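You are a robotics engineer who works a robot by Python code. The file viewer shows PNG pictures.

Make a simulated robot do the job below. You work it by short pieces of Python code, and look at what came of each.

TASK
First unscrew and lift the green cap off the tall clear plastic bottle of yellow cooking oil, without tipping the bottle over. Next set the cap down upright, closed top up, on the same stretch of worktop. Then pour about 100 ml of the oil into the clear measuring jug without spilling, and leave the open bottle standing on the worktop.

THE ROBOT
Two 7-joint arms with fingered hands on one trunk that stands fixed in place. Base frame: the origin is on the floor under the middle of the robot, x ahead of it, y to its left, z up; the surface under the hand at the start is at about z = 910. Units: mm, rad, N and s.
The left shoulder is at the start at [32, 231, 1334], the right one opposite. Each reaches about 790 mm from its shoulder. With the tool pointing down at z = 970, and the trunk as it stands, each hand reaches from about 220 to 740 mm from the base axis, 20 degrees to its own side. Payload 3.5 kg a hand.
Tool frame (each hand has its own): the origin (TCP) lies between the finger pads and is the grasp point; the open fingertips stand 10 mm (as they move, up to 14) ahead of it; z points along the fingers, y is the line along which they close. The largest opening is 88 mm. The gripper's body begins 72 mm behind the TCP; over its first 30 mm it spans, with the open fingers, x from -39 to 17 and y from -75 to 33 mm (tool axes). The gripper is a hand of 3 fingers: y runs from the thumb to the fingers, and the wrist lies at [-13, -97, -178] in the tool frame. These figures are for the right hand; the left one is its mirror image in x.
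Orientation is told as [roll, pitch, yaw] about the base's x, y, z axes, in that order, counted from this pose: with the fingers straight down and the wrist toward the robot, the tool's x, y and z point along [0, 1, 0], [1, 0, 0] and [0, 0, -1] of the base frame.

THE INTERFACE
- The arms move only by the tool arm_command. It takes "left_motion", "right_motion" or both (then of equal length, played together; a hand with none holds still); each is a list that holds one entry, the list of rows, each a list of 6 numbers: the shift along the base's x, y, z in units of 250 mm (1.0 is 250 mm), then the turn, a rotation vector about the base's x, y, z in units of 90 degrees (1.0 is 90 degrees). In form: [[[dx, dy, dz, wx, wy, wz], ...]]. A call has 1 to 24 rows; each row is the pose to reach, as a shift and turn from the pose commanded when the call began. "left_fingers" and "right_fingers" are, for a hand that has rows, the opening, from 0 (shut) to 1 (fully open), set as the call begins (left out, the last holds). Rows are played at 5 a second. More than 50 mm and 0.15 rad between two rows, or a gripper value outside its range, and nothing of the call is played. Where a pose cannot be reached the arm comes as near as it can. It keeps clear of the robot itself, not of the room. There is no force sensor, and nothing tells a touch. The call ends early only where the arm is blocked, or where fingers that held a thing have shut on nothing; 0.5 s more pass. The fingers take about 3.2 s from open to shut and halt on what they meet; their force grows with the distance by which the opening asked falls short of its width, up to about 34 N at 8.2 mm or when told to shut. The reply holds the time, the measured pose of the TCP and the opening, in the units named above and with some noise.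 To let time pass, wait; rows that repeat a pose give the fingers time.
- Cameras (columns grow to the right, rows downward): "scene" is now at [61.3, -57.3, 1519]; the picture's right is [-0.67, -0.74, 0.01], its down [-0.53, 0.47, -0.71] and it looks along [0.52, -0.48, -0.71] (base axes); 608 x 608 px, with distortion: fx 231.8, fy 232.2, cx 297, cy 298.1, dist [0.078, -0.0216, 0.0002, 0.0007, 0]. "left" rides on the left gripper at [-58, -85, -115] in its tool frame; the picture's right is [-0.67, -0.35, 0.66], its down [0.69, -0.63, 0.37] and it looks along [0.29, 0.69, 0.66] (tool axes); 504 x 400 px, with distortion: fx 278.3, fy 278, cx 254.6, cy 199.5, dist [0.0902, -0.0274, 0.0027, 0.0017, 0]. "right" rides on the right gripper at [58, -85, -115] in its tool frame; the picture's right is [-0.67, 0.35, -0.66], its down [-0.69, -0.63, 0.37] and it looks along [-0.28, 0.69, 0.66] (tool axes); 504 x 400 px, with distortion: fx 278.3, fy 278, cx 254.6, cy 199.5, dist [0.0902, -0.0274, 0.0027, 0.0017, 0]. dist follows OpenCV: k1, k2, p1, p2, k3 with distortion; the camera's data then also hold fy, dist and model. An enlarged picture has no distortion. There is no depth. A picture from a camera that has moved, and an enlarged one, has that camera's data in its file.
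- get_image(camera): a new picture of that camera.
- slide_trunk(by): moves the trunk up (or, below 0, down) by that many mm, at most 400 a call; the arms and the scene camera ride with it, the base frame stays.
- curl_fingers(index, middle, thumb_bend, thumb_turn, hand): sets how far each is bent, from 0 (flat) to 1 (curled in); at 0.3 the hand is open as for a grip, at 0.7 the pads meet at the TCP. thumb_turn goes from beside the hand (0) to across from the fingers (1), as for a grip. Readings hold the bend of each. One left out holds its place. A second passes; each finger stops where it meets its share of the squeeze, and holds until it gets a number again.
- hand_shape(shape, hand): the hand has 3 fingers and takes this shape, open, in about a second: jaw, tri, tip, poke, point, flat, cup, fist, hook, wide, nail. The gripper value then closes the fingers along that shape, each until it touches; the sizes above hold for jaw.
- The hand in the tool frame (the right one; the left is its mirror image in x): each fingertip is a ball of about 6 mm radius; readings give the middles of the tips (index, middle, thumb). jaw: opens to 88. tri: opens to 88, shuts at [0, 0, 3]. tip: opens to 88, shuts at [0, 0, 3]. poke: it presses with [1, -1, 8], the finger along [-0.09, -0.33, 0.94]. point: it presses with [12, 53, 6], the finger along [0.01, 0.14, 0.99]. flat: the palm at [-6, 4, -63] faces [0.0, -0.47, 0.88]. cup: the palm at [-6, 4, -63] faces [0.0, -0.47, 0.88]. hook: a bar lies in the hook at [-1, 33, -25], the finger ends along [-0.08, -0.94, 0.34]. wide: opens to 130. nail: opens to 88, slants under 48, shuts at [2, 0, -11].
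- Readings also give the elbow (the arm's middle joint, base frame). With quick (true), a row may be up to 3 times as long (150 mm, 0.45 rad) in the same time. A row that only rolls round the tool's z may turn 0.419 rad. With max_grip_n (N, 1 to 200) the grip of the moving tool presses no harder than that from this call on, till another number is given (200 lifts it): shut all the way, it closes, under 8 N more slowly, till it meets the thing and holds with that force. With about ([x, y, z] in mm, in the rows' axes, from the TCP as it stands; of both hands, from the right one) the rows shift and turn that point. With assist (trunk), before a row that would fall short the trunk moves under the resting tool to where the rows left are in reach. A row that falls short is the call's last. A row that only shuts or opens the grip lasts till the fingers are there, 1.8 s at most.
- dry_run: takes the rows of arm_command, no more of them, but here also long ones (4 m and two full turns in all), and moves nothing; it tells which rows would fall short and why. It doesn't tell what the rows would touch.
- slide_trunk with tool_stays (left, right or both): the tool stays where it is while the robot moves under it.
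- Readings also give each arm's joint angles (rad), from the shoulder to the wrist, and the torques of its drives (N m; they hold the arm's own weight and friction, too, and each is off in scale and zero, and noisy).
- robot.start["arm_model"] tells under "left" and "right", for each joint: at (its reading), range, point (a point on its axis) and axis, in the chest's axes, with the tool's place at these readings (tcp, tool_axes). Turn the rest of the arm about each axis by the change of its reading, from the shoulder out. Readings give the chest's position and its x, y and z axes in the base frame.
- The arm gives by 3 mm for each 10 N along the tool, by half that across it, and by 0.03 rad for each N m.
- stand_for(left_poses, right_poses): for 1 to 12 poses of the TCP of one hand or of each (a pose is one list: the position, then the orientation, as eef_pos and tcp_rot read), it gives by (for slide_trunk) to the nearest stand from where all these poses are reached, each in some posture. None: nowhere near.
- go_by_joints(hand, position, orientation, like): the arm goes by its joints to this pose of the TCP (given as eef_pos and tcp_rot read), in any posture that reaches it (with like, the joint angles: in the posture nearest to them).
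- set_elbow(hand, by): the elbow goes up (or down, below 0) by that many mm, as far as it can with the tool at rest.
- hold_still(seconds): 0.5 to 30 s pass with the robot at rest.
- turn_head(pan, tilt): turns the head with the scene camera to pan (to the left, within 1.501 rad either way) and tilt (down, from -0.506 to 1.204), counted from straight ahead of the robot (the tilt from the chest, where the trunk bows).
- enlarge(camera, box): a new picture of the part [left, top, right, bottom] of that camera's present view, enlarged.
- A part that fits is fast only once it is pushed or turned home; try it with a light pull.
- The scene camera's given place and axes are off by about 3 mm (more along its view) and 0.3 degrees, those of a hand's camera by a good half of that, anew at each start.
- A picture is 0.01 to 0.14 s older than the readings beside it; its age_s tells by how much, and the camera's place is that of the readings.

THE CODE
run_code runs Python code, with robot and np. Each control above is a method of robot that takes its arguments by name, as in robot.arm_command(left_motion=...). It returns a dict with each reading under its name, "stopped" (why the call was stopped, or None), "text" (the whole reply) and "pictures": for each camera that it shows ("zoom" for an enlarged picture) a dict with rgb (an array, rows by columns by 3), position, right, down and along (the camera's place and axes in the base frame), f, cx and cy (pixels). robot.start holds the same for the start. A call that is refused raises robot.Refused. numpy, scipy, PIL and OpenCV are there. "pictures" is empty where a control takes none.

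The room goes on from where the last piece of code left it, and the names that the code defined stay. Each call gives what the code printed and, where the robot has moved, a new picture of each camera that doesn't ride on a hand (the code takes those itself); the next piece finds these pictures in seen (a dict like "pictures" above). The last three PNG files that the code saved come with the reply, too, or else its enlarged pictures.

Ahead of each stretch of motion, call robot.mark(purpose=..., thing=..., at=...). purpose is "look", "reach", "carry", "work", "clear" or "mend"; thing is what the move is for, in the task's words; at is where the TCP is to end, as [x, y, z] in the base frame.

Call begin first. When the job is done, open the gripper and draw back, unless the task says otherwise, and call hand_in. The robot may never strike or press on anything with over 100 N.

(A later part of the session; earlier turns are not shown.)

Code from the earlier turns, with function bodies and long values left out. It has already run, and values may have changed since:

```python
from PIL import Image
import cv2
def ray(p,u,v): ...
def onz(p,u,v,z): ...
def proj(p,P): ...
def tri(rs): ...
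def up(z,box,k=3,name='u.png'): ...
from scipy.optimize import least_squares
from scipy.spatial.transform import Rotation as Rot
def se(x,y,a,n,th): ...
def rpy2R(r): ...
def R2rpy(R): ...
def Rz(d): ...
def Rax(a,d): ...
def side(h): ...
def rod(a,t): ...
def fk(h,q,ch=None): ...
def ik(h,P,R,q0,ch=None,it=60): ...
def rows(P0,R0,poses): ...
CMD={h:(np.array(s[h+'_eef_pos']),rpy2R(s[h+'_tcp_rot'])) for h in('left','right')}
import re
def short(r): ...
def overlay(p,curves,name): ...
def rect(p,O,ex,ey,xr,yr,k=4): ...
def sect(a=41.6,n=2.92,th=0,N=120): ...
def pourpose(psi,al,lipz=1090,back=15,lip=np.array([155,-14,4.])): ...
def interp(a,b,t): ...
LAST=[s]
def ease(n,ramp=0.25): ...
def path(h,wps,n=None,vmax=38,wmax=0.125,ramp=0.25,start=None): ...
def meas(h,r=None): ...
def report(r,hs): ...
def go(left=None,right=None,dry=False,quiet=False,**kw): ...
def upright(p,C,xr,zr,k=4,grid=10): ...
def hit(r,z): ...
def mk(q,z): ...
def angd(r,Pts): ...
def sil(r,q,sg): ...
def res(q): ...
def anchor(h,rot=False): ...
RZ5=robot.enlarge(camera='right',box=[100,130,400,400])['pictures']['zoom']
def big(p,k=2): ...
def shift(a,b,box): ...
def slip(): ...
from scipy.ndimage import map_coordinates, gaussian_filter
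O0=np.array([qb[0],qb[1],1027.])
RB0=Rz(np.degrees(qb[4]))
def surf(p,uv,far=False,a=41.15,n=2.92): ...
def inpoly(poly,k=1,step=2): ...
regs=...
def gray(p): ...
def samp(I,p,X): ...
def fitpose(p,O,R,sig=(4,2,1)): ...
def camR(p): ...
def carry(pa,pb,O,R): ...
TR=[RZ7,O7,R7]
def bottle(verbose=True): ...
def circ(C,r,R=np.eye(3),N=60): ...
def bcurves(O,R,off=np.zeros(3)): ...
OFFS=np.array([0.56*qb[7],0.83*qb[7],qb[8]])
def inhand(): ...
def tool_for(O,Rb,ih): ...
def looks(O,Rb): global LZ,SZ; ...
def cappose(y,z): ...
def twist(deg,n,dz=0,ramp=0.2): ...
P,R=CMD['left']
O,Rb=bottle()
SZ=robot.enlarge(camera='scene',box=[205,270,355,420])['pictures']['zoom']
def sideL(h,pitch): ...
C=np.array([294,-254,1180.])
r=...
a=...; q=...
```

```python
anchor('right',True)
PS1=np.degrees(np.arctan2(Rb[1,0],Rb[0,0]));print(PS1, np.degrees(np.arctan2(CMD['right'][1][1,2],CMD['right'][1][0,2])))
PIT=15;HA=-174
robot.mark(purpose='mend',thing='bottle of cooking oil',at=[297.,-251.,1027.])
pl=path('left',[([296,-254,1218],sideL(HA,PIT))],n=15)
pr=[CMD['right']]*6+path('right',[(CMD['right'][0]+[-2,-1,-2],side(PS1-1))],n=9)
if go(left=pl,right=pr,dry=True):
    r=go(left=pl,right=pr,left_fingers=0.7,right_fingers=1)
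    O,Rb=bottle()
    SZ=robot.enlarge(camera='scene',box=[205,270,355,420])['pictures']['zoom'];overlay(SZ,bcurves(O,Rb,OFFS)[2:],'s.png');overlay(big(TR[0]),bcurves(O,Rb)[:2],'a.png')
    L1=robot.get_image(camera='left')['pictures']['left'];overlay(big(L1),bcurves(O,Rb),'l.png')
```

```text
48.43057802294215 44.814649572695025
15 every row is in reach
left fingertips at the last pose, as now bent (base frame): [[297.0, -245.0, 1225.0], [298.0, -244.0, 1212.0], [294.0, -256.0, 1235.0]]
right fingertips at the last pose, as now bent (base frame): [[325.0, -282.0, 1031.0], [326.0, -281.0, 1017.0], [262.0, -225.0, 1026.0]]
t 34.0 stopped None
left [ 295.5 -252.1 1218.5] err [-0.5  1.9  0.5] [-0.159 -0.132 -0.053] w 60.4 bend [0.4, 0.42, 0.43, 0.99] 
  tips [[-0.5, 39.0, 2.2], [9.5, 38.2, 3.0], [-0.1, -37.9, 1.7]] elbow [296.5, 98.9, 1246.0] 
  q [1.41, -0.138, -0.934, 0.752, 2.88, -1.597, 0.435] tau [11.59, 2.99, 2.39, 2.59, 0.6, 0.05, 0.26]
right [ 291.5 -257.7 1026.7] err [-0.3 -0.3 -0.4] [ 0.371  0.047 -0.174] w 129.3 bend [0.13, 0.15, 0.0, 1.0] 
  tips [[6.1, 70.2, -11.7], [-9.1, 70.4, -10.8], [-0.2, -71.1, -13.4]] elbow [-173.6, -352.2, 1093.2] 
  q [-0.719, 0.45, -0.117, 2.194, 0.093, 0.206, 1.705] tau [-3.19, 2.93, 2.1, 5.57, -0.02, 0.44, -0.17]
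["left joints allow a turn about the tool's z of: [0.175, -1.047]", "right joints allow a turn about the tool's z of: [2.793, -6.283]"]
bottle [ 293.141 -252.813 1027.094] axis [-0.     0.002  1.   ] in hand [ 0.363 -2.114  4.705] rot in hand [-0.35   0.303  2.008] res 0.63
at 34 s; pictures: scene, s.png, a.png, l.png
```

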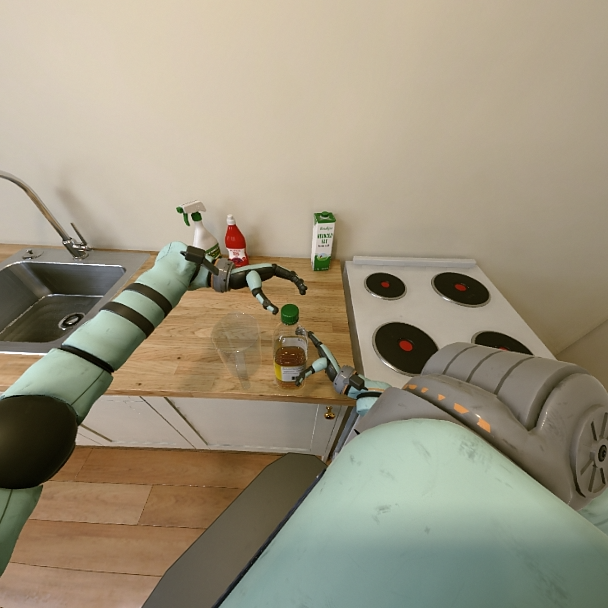

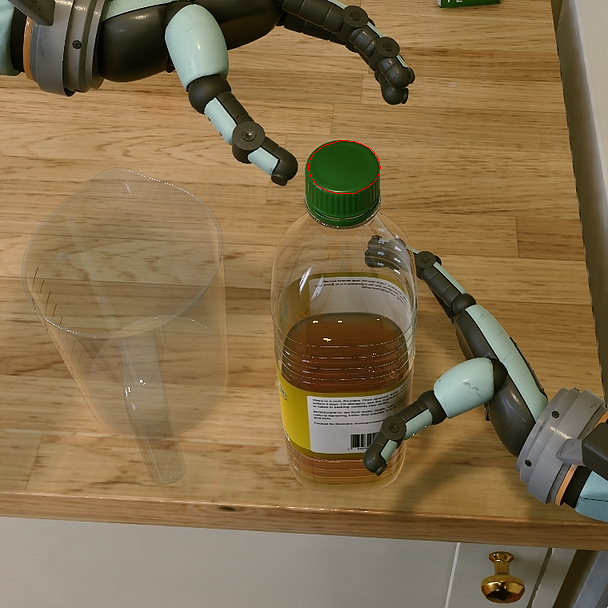

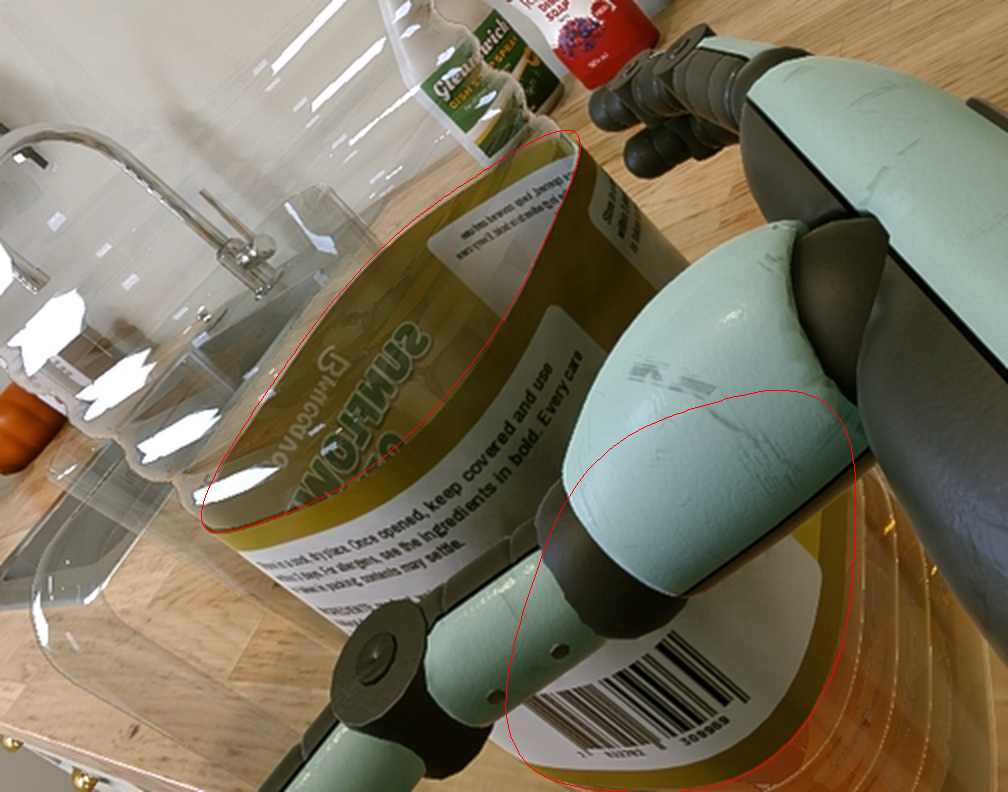

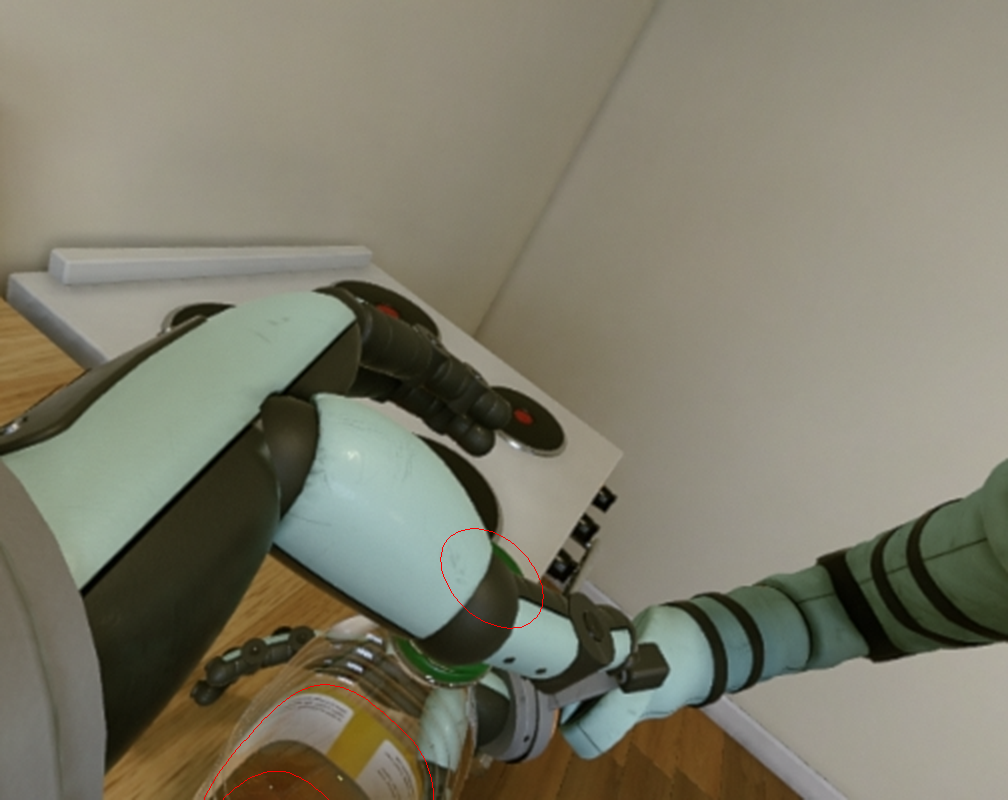

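```python
anchor('right',True);anchor('left')
PS1=np.degrees(np.arctan2(Rb[1,0],Rb[0,0]))
Rr=side(PS1);Pr=np.r_[O[:2],1027]-Rr@np.array([0,-0.5,-5])
Rl=sideL(HA,PIT);CAP3=np.array([293.5,-253,1177.5]);Pl=CAP3-Rl@np.array([2.5,0,-4])
r=go(left=path('left',[(Pl,Rl)],n=6),right=path('right',[(Pr,Rr)],n=6),quiet=True)
O,Rb=bottle()
r=go(right=[CMD['right']],right_fingers=0);report(r,['left'])
O,Rb=bottle()
def looks(O,Rb):
    global LZ,SZ
    LZ=robot.enlarge(camera='left',box=[175,165,335,295])['pictures']['zoom'];overlay(big(LZ),bcurves(O,Rb)[2:],'l.png')
    SZ=robot.enlarge(camera='scene',box=[237,270,337,370])['pictures']['zoom'];overlay(SZ,bcurves(O,Rb,OFFS)[2:],'s.png')
looks(O,Rb);overlay(big(TR[0]),bcurves(O,Rb)[:2],'a.png')
```

```text
bottle [ 294.405 -252.566 1026.365] axis [0.007 0.01  1.   ] in hand [-2.062  0.862 -5.134] rot in hand [ 0.071  0.424 -0.336] res 0.7
t 38.4 stopped None
right [ 296.6 -248.4 1028.6] err [-0.183  0.95   1.6  ] [-0.246  0.136  0.056] w 73.1 bend [0.33, 0.41, 0.38, 0.97] 
  tips [[5.3, 44.5, 3.9], [-8.9, 38.4, 4.3], [0.3, -47.4, 0.9]] elbow [-167.4, -359.6, 1090.4] 
  q [-0.691, 0.478, -0.14, 2.196, 0.099, 0.185, 1.71] tau [-3.02, 3.05, 1.85, 5.57, -0.05, 0.21, -0.19]
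["right joints allow a turn about the tool's z of: [2.793, -6.283]"]
t 38.4 stopped None
left [ 288.5 -255.1 1180.3] err [-0.514 -1.628  1.42 ] [-0.159 -0.132 -0.053] w 60.4 bend [0.4, 0.42, 0.43, 0.99] 
  tips [[-0.5, 39.0, 2.2], [9.5, 38.2, 3.0], [-0.1, -37.9, 1.7]] elbow [285.3, 99.1, 1228.3] 
  q [1.337, -0.171, -0.953, 0.724, 2.833, -1.593, 0.37] tau [11.61, 2.18, 2.21, 2.97, 0.62, 0.08, 0.23]
["right joints allow a turn about the tool's z of: [2.793, -6.283]"]
bottle [ 300.481 -246.256 1022.277] axis [0.025 0.131 0.991] in hand [-6.305  1.54   4.186] rot in hand [-3.779  6.329 -0.777] res 0.98
at 38 s; pictures: scene, l.png, s.png, a.png
```

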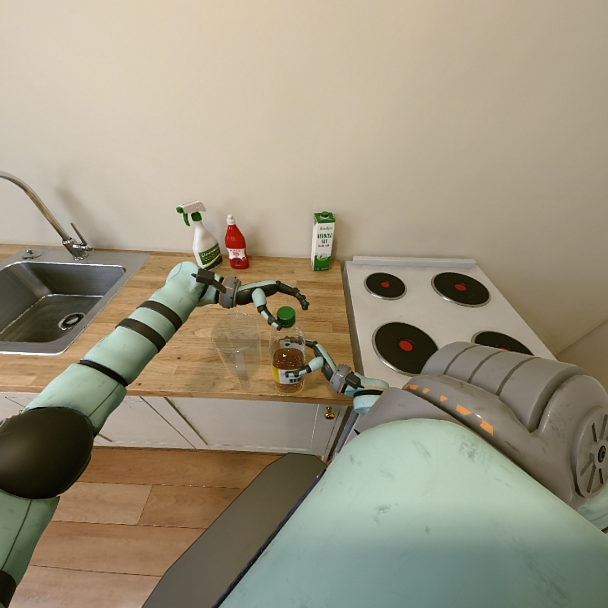

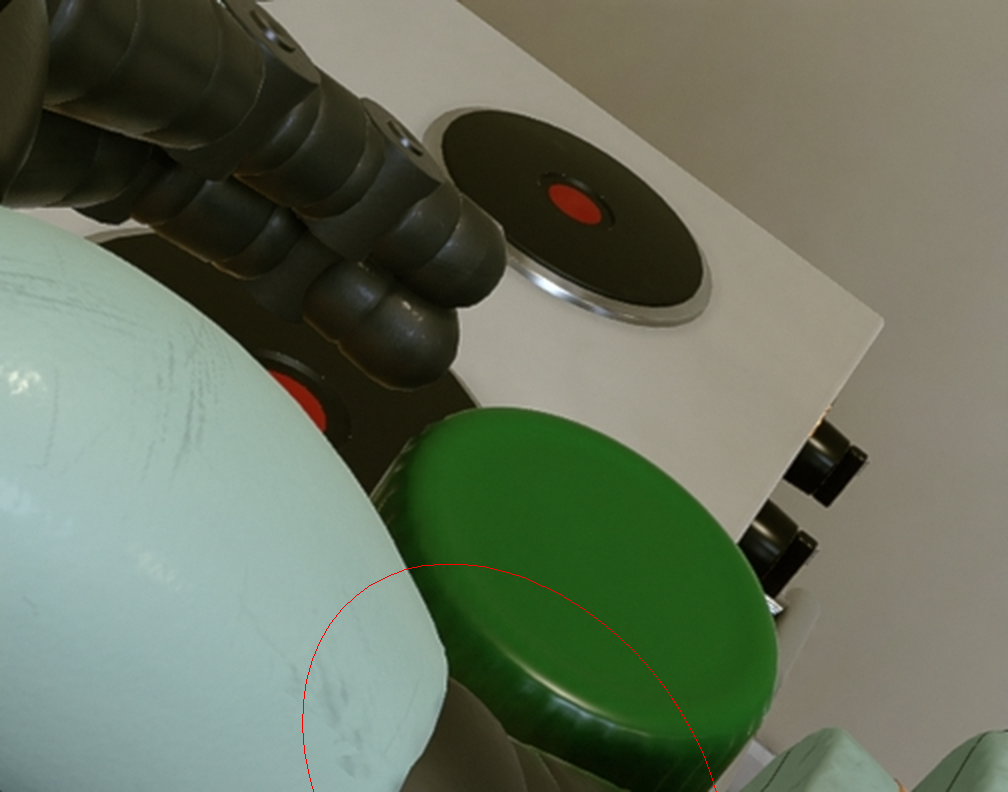

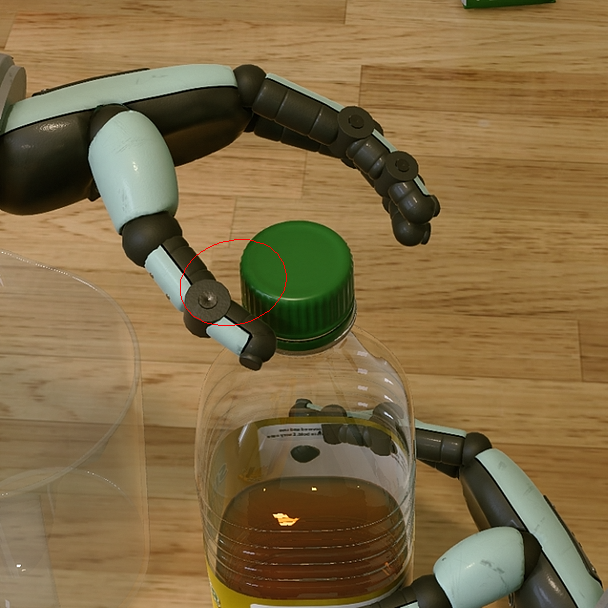

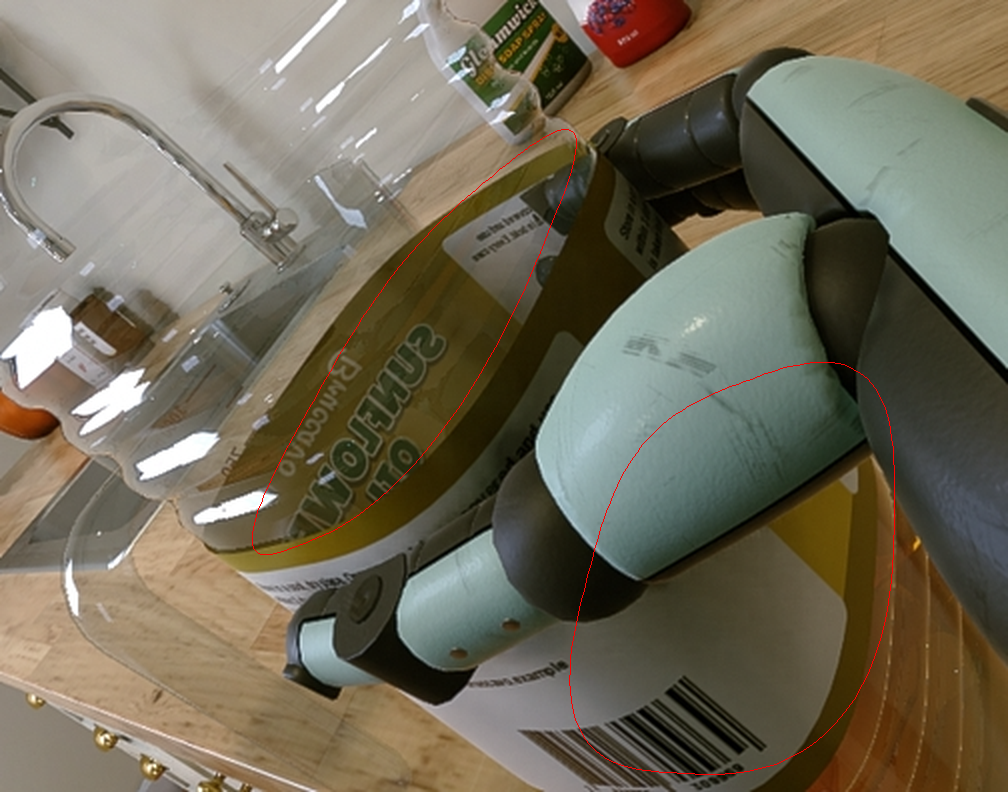

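```python
THUMB=np.zeros((396,504),np.uint8)
cv2.fillPoly(THUMB,[(np.array([(275,680),(285,610),(335,580),(400,540),(490,495),(535,420),(570,330),(660,255),(760,210),(740,60),(1008,60),(1008,680),(870,470),(650,600),(590,630),(520,650),(470,705),(410,715),(370,690),(330,705)])/2).astype(np.int32)],1)
THUMB=cv2.dilate(THUMB,np.ones((9,9),np.uint8))
def gray(p):a=p['rgb'].astype(float);return np.minimum((a[...,1]+a[...,2])/2,200)
def fitpose(p,O,R,sig=(5,3,2,1)):
    for sg in sig:
        Ir=gaussian_filter(gray(RZ5),sg);In=gaussian_filter(gray(p),sg)
        rg=[]
        for X in regs:
            uv=np.round(proj(p,X@R.T+O)).astype(int);ok=(uv[:,0]>2)&(uv[:,0]<501)&(uv[:,1]>2)&(uv[:,1]<392)
            ok[ok]&=THUMB[uv[ok,1],uv[ok,0]]==0;rg.append(X[ok])
        ref=[samp(Ir,RZ5,X@RB0.T+O0) for X in rg]
        def res(x):
            Rn=Rot.from_rotvec(x[3:]/60).as_matrix()@R
            return np.concatenate([samp(In,p,X@Rn.T+O+x[:3])-r for X,r in zip(rg,ref)])
        def jac(x):
            return np.stack([(res(x+e*.1)-res(x-e*.1))/.2 for e in np.eye(6)],1)
        f=least_squares(res,np.zeros(6),jac,loss='soft_l1',f_scale=.3,max_nfev=30)
        O=O+f.x[:3];R=Rot.from_rotvec(f.x[3:]/60).as_matrix()@R
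    return O,R,np.std(f.fun)
Pm,Rm=meas('right');best=None
for dy in(0,-3):
  for dz in(-5,-2):
    o_,r_,e=fitpose(TR[0],Pm+Rm@np.array([-1.5,dy,dz]),Rz(PS1));print(o_,r_[:,2],e)
    if best is None or e<best[2]:best=(o_,r_,e)
TR[1:]=best[:2]
O,Rb=bottle();looks(O,Rb);overlay(big(TR[0]),bcurves(O,Rb)[:2],'a.png')
o,d=ray(SZ,297,263);Ct,e=tri([ray(big(LZ),590,572),(o+OFFS,d)]);print(Ct,e,O+160*Rb[:,2])
Pl,Rl=meas('left');print(Rl.T@(Ct-[0,0,9]-Pl))
tips=np.array(LAST[0]['left_fingertips'])@Rl.T+Pl;print(proj(SZ,tips-OFFS),proj(big(LZ),tips))
```

```text
[ 296.337 -246.324 1024.239] [0.008 0.071 0.997] 0.9194781489862061
[ 296.328 -246.327 1024.243] [0.008 0.071 0.997] 0.9209757352568322
[ 292.36  -244.88  1026.725] [0.007 0.012 1.   ] 0.7743757598657223
[ 292.36  -244.88  1026.725] [0.007 0.012 1.   ] 0.7743758458397617
bottle [ 292.357 -244.879 1026.729] axis [0.007 0.012 1.   ] in hand [-1.866 -5.514 -0.087] rot in hand [-0.109  0.512 -1.12 ] res 0.77
[ 294.366 -242.934 1185.323] [np.float64(0.5519140668489667), np.float64(0.5519140668487506)] [ 293.449 -242.917 1186.714]
[  5.656 -11.505  -5.822]
[[420.887 205.111]
 [414.215 223.699]
 [257.609 338.416]] [[449.68  231.324]
 [395.249 302.579]
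 [782.325 897.195]]
at 38 s; pictures: l.png, s.png, a.png
```

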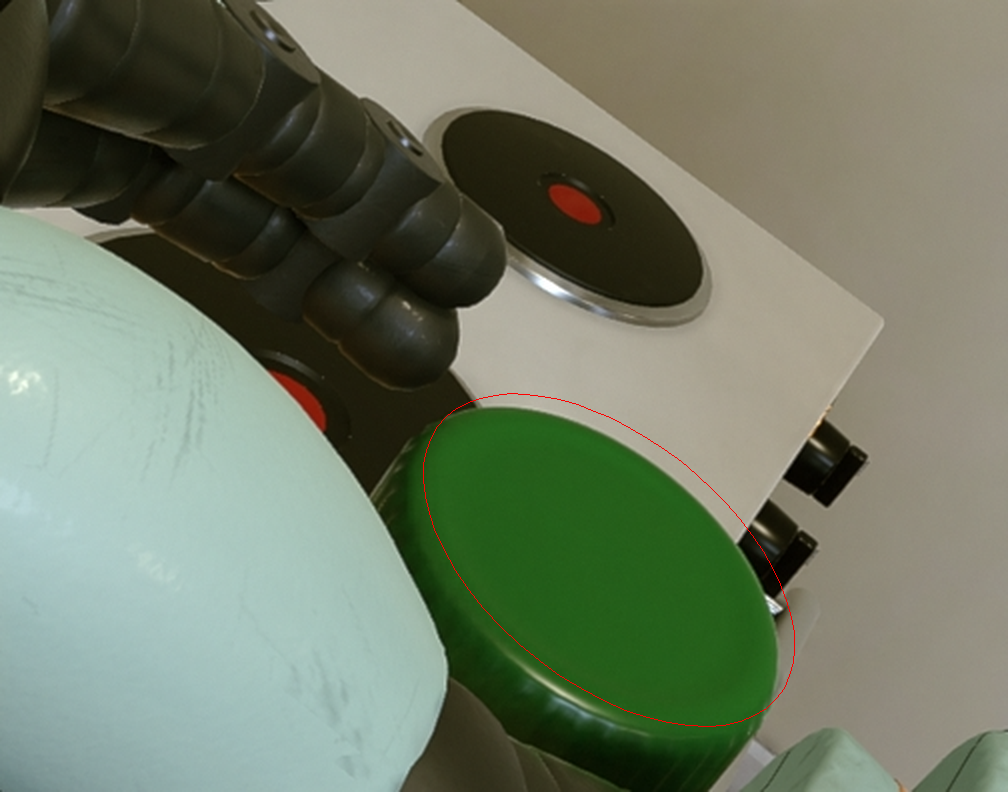

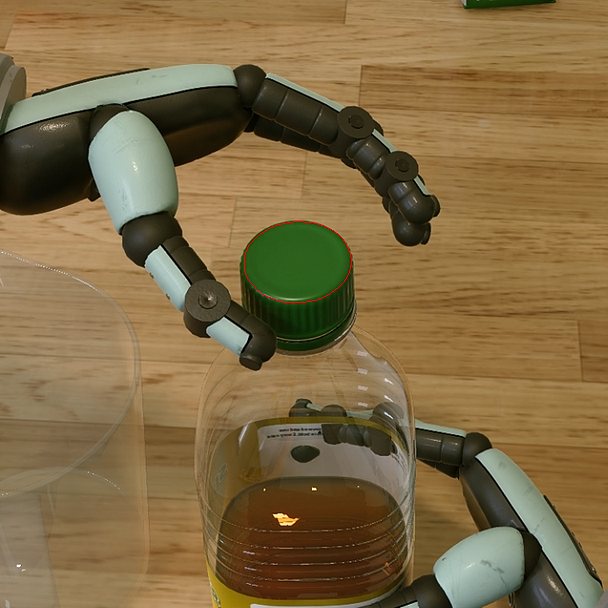

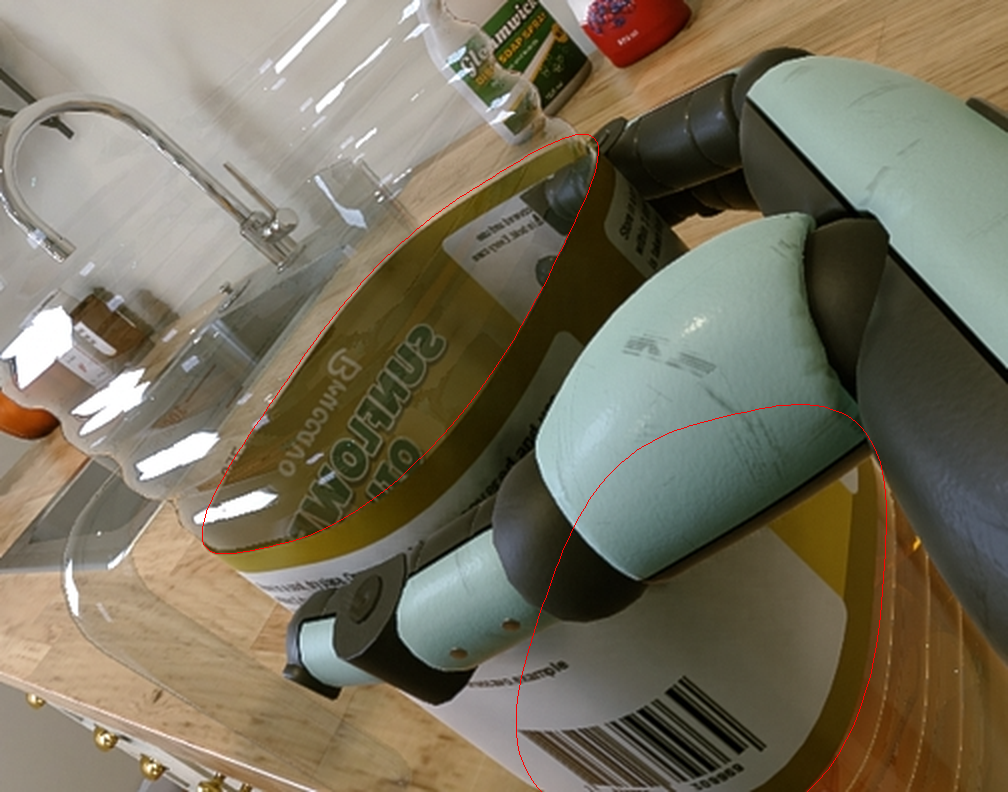

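```python
# new tracker reference: this view
RZ5_old,O0_old,RB0_old=RZ5,O0,RB0
RZ5,O0,RB0=TR[0],O.copy(),Rb.copy()
def vis(X):
    uv=np.round(proj(RZ5,X@RB0.T+O0)).astype(int);ok=(uv[:,0]>2)&(uv[:,0]<501)&(uv[:,1]>2)&(uv[:,1]<392);ok[ok]&=THUMB[uv[ok,1],uv[ok,0]]==0;return X[ok]
regs_old=regs;regs=[vis(X) for X in regs];print([len(x) for x in regs])
anchor('left')
Rl=sideL(HA,PIT);CAP3=np.array([294,-243,1177.5]);Pl=CAP3-Rl@np.array([3,0,-3])
robot.mark(purpose='reach',thing='green cap',at=[float(x) for x in Pl])
r=go(left=path('left',[(Pl,Rl)],n=3),quiet=True)
print(meas('left')[0]-Pl)
r=go(left=[CMD['left']],left_fingers=0)
O,Rb=bottle();looks(O,Rb);LZa,SZa=LZ,SZ
```

```text
[2114, 1275, 2334]
[ 0.654  3.984 -0.021]
t 41.9 stopped None
left [ 289.9 -239.9 1179.6] err [-0.446  3.484 -0.021] [-0.558 -0.174  0.005] w 28.4 bend [0.54, 0.53, 0.63, 1.0] 
  tips [[1.3, 24.4, 1.2], [9.3, 24.5, 3.2], [-0.4, -12.1, 2.0]] elbow [292.3, 113.8, 1220.3] 
  q [1.3, -0.117, -0.956, 0.819, 2.815, -1.571, 0.387] tau [11.04, 4.2, 2.45, 2.36, 0.27, 0.32, 0.35]
["left joints allow a turn about the tool's z of: [0.175, -1.222]"]
bottle [ 293.509 -245.352 1025.642] axis [0.016 0.002 1.   ] in hand [-4.074 -4.784 -0.226] rot in hand [ 0.426  0.353 -1.258] res 0.24
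at 42 s; pictures: scene, l.png, s.png
```

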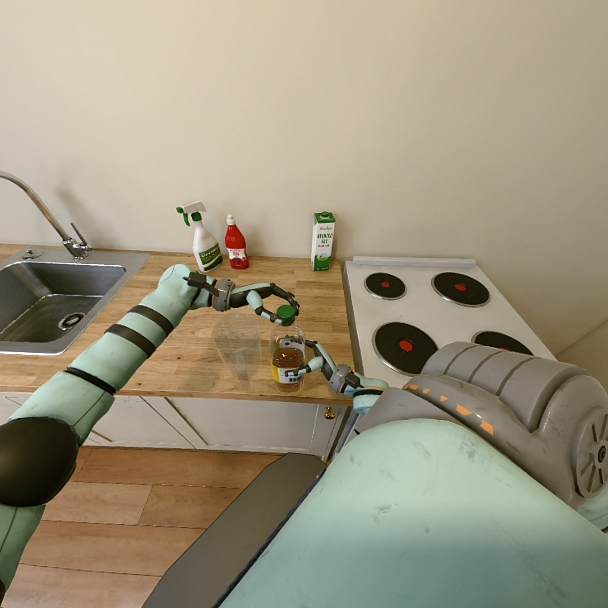

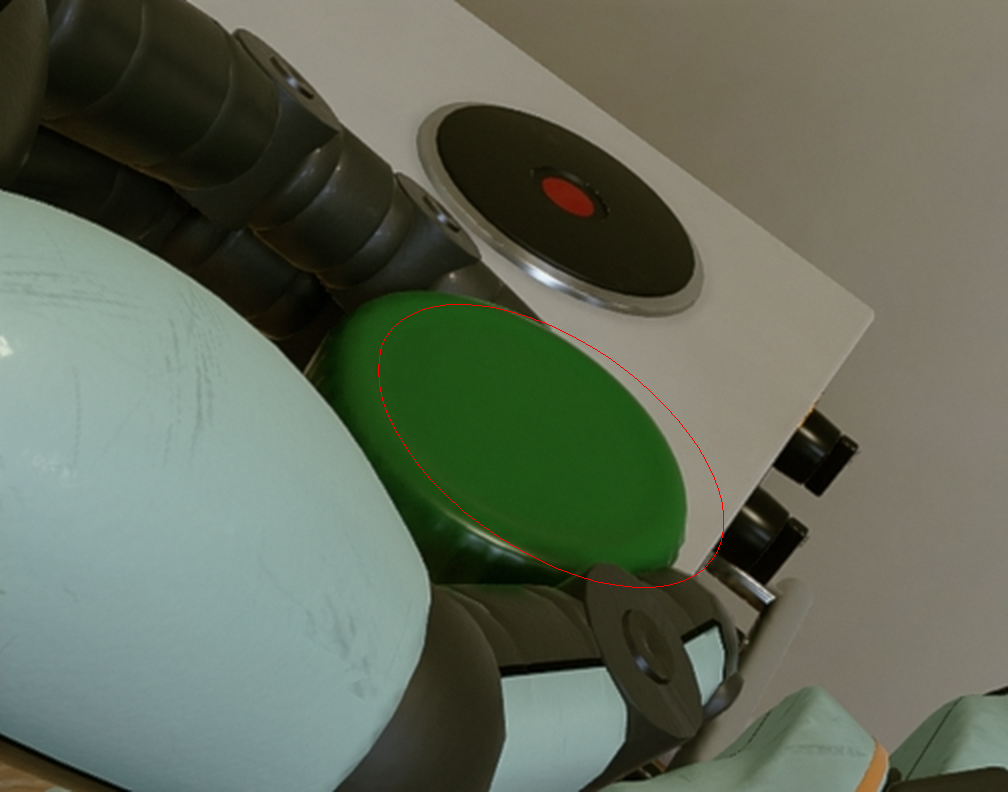

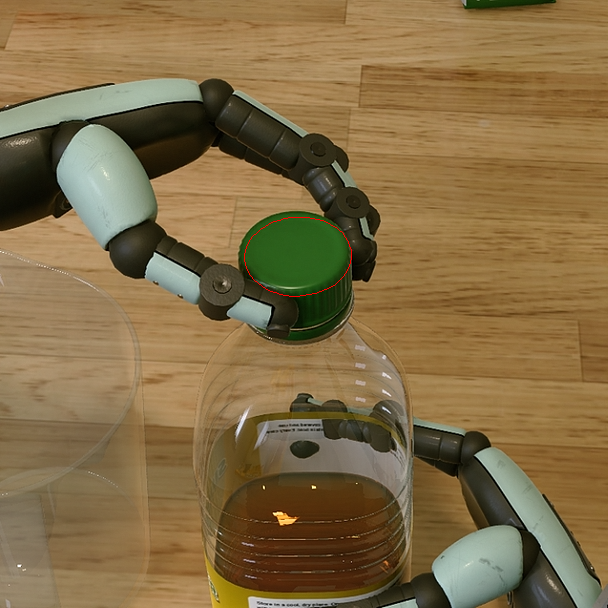

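```python
o,d=ray(SZ,295,254);Ct,e=tri([ray(big(LZ),512,442),(o+OFFS,d)]);print(Ct,e,O+160*Rb[:,2])
Pl,Rl=meas('left');print(Rl.T@(Ct-[0,0,9]-Pl))
anchor('left')
CAPC=np.r_[Ct[:2],0]
robot.mark(purpose='work',thing='green cap',at=[float(x) for x in Pl])
r=go(left=twist(20,7,0.2))
O,Rb=bottle();looks(O,Rb);report(r,['right']);LZb,SZb=LZ,SZ
```

```text
[ 298.881 -245.964 1184.264] [np.float64(0.03706196642695662), np.float64(0.03706196642699067)] [ 296.023 -245.013 1185.621]
[ 6.416  6.927 -6.862]
t 43.7 stopped None
left [ 286.6 -244.2 1177.6] err [-1.768 -0.863 -2.2  ] [-0.13  -0.126 -0.572] w 25.8 bend [0.57, 0.54, 0.62, 1.0] 
  tips [[-4.5, 21.1, 2.1], [8.2, 22.2, 3.2], [-0.3, -10.9, 1.4]] elbow [305.5, 189.3, 1191.4] 
  q [1.178, 0.115, -1.073, 1.333, 2.464, -0.911, 0.466] tau [10.68, 4.58, 4.51, 0.53, -0.18, 1.12, 0.28]
["left joints allow a turn about the tool's z of: [0.873, -1.745]"]
bottle [ 293.223 -246.247 1027.097] axis [0.022 0.002 1.   ] in hand [-2.835 -4.93  -1.239] rot in hand [ 0.596  0.562 -0.582] res 0.32
t 43.7 stopped None
right [ 297.8 -248.5 1029.9] err [1.017 0.85  2.9  ] [-0.066  0.434  0.286] w 75.0 bend [0.31, 0.39, 0.38, 0.97] 
  tips [[4.3, 46.8, 3.2], [-8.6, 40.7, 3.7], [1.2, -46.9, 2.1]] elbow [-165.5, -364.6, 1085.5] 
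  q [-0.686, 0.492, -0.138, 2.196, 0.108, 0.178, 1.721] tau [-4.21, 2.86, 0.49, 5.79, -0.49, 0.34, -0.56]
["left joints allow a turn about the tool's z of: [0.873, -1.745]"]
at 44 s; pictures: scene, l.png, s.png
```

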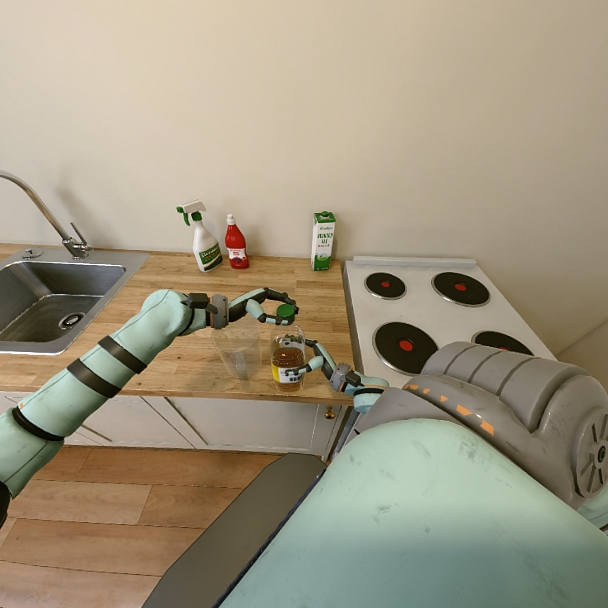

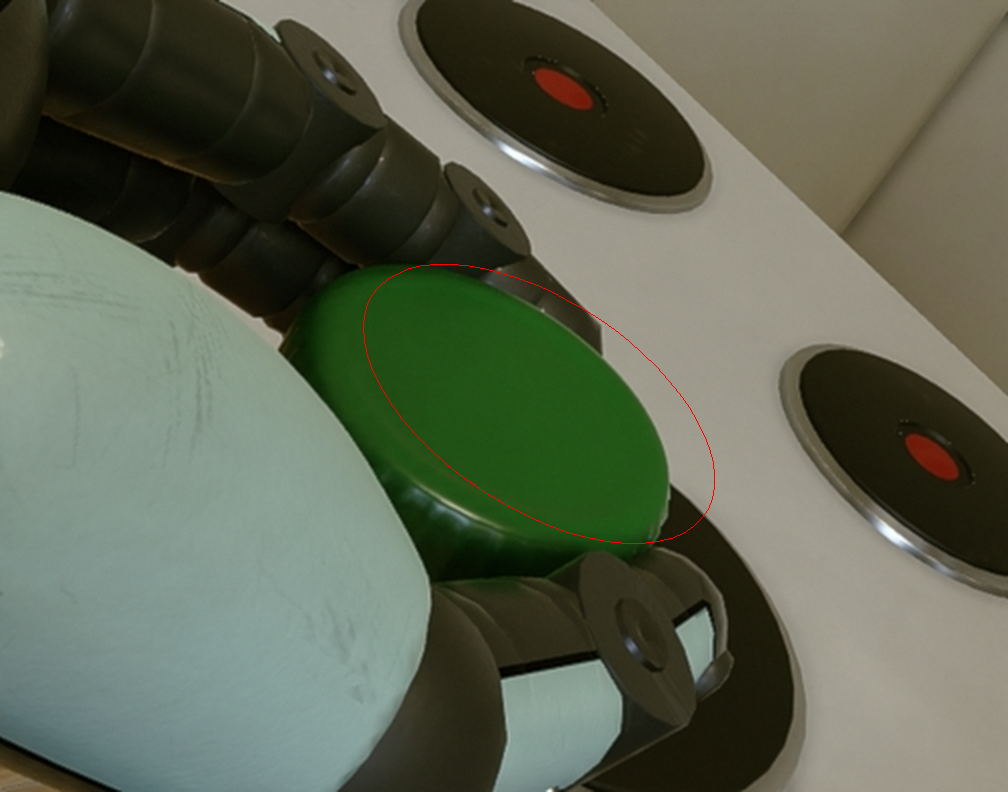

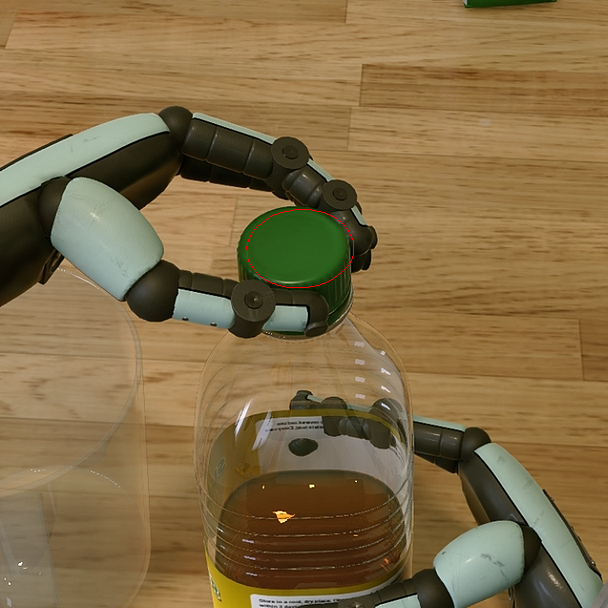

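```python
r=go(left=twist(25,7,0.8))
O,Rb=bottle();looks(O,Rb);report(r,['right']);LZc,SZc=LZ,SZ
def enh(p,box,k=3,g=2.5):
    a=p['rgb'][box[1]:box[3],box[0]:box[2],1].astype(float);return cv2.resize(np.clip(a*g,0,255).astype(np.uint8),None,fx=k,fy=k,interpolation=cv2.INTER_CUBIC)
Image.fromarray(np.vstack([np.hstack([enh(z,(130,120,350,310),2) for z in(LZa,LZb,LZc)]),np.hstack([enh(z,(190,180,410,370),2,2) for z in(SZa,SZb,SZc)])])).save('a.png')
```

```text
t 45.5 stopped None
left [ 284.8 -249.8 1181.8] err [-3.442 -1.773  1.2  ] [-0.685 -0.476 -0.478] w 14.6 bend [0.73, 0.63, 0.68, 1.0] 
  tips [[-7.4, 2.7, -1.9], [9.9, 16.6, 0.5], [0.7, 2.4, -2.2]] elbow [335.5, 206.8, 1338.8] 
  q [1.658, 0.328, -1.702, 1.758, 2.033, 0.321, 0.82] tau [8.29, 9.79, -0.31, -5.28, 0.68, -0.23, 0.3]
["left joints allow a turn about the tool's z of: [0.175, -2.094]"]
bottle [ 295.294 -243.576 1028.127] axis [0.072 0.038 0.997] in hand [-1.741 -4.578 -1.386] rot in hand [ 1.064  3.634 -1.05 ] res 0.52
t 45.5 stopped None
right [ 299.7 -245.5 1029.8] err [2.917 3.85  2.8  ] [-0.145  0.956  0.117] w 74.9 bend [0.31, 0.39, 0.38, 0.96] 
  tips [[6.8, 47.2, 2.2], [-8.6, 40.7, 3.7], [1.5, -47.3, 2.2]] elbow [-166.9, -360.1, 1089.9] 
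  q [-0.682, 0.483, -0.138, 2.206, 0.113, 0.152, 1.724] tau [-8.1, 4.42, 0.71, 2.42, -0.58, -0.17, -0.63]
["left joints allow a turn about the tool's z of: [0.175, -2.094]"]
at 45 s; pictures: scene, l.png, s.png, a.png
```

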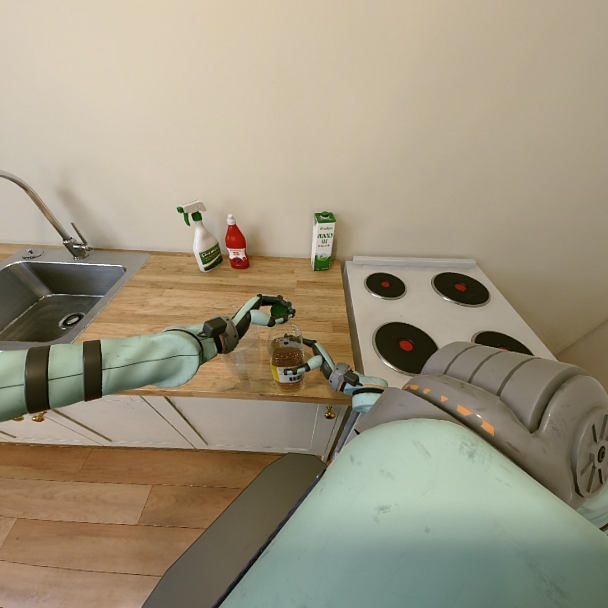

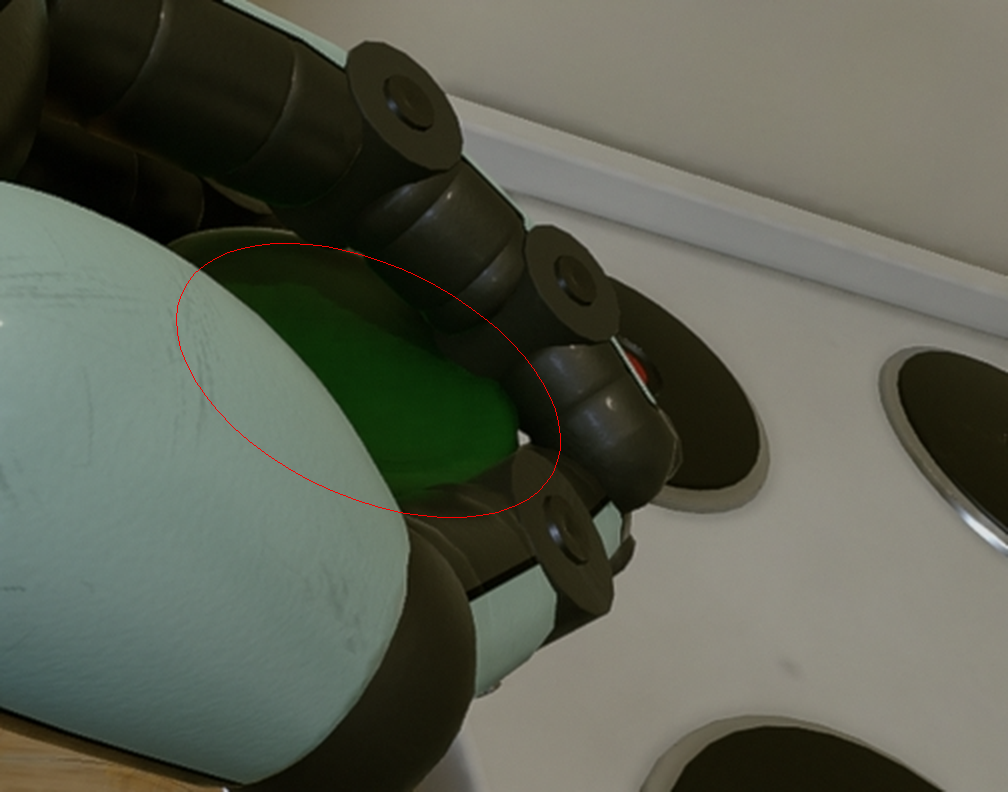

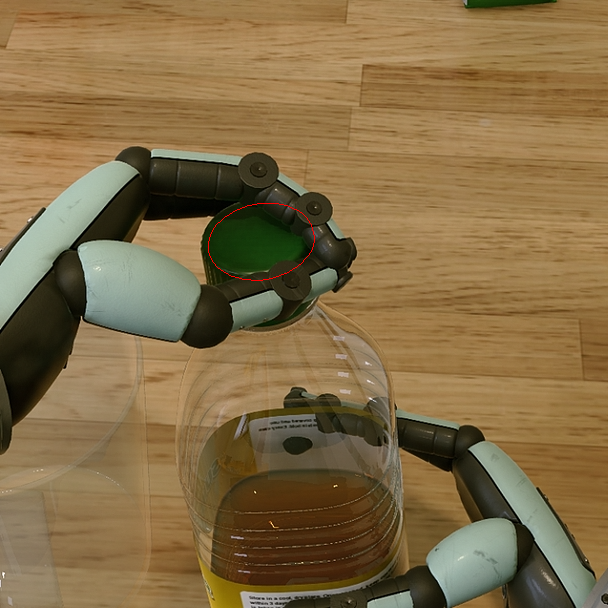

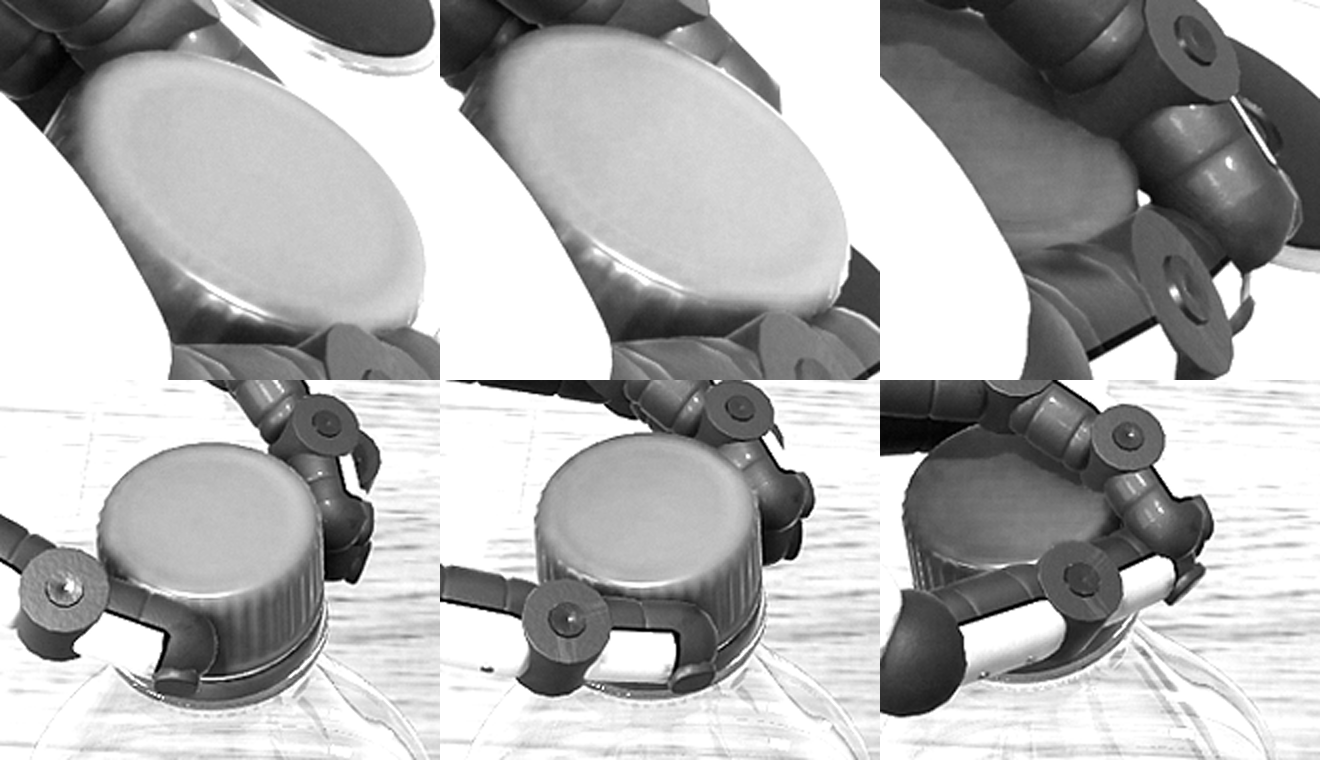

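```python
def wrench(h,q,dt,ch=None):
    p,R,pts,axs=fk(h,np.array(q),ch);J=np.vstack([np.cross(axs,p-pts).T/1000,axs.T]);W=np.array([1,1,1,1,4,4,4.])
    w,*_=np.linalg.lstsq(J.T*W[:,None],-np.array(dt)*W,rcond=None);return w,J.T@w+np.array(dt)
qr=LAST[0]['right_joint angles']
for dt in([-1.48,0.13,-1.31,-0.79,-0.32,-0.41,-0.24],[-1.19,-0.19,-1.36,0.22,-0.44,0.13,-0.37],[-5.08,1.37,-1.14,-3.15,-0.53,-0.38,-0.44],np.array([-1.63,2.24,2.43,8.1,0.18,1.35,0.04])-[-3.19,2.93,2.1,5.57,-0.02,0.44,-0.17]):
    print(wrench('right',qr,dt))
Pl,Rl=meas('left');print(Rl.T@(O+151*Rb[:,2]-Pl))
g=robot.get_image(camera='right');print(g['text']);Image.fromarray(big(g['pictures']['right'])['rgb']).save('r.png')
g=robot.get_image(camera='left');Image.fromarray(big(g['pictures']['left'])['rgb']).save('l.png')
```

```text
(array([ 3.622, -2.436,  2.473,  0.119,  0.086,  0.255]), array([-0.002, -0.012,  0.007, -0.   , -0.006, -0.   ,  0.006]))
(array([ 5.33 , -3.76 ,  1.388,  0.164,  0.589,  0.64 ]), array([-0.003, -0.022,  0.013, -0.   , -0.012, -0.   ,  0.011]))
(array([13.749,  3.704,  7.973, -0.066,  1.12 , -0.691]), array([ 0.005,  0.04 , -0.024,  0.   ,  0.021,  0.   , -0.02 ]))
(array([-0.605, -1.866, -5.44 , -0.015, -0.106,  0.47 ]), array([-0.007, -0.052,  0.031, -0.   , -0.027, -0.001,  0.026]))
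[  9.02    8.871 -21.258]
taken
at 45 s; pictures: r.png, l.png
```

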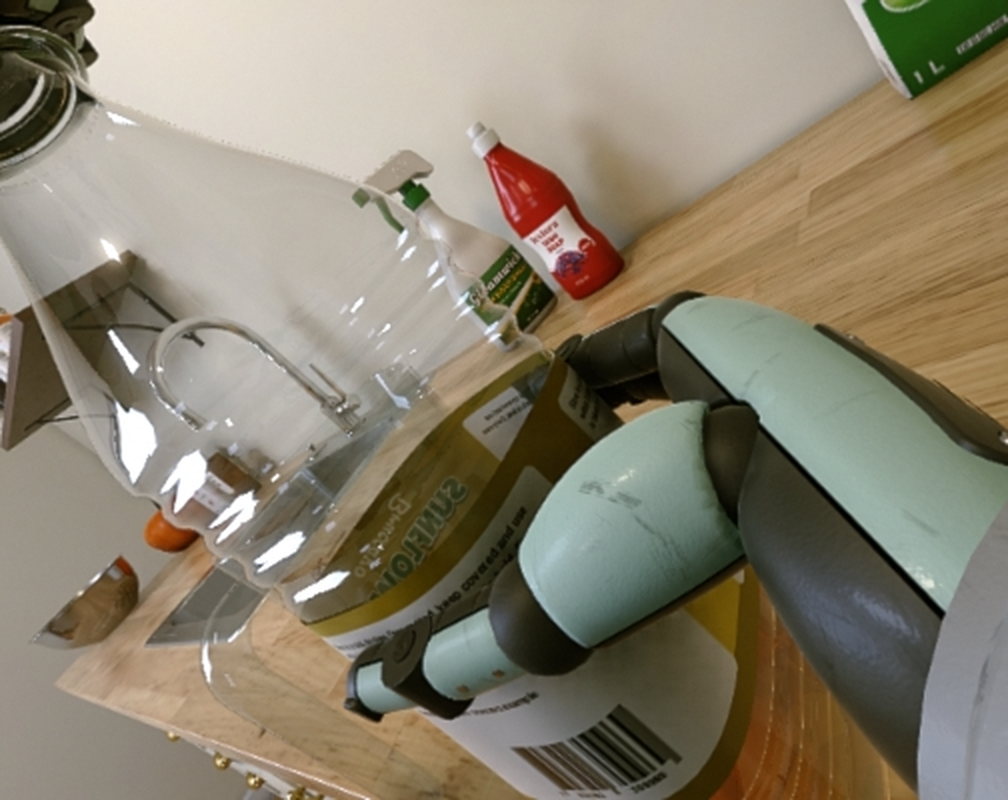

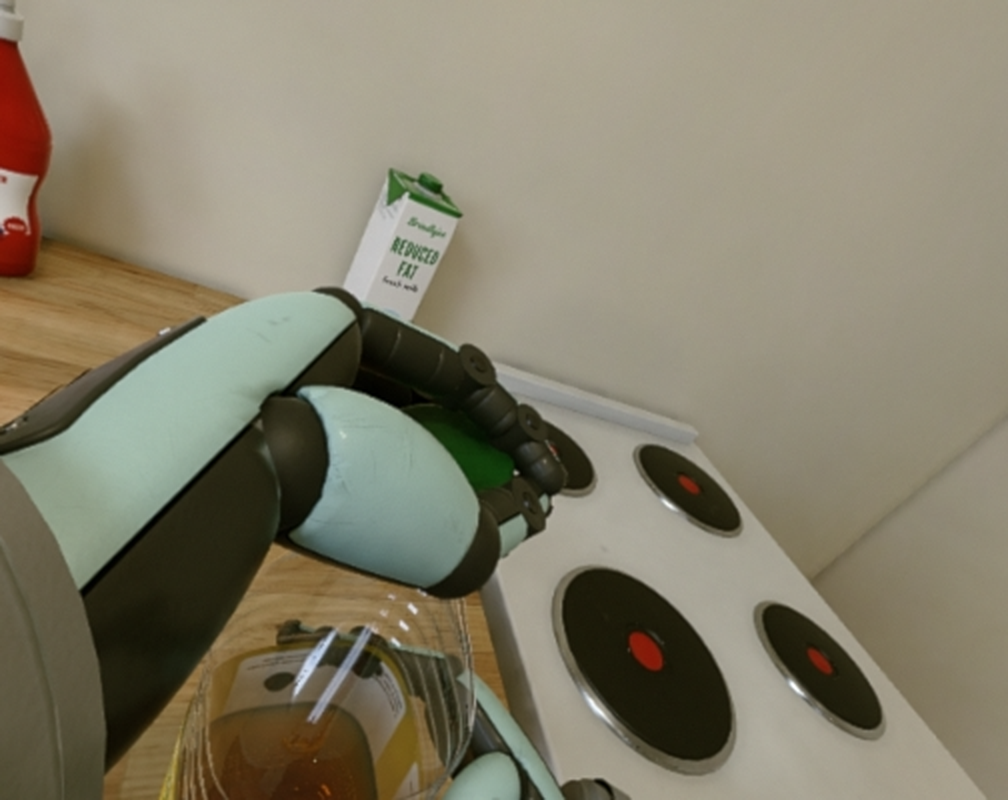

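```python
import glob,os,json
fs=sorted(glob.glob('*_zoom.png'));print(fs)
print(Image.open(fs[-1]).info)
```

```text
[]
Traceback (most recent call last):
  File "code38", line 3, in <module>
    print(Image.open(fs[-1]).info)
                     ~~^^^^
IndexError: list index out of range
at 45 s; pictures: none, as the robot has not moved
```

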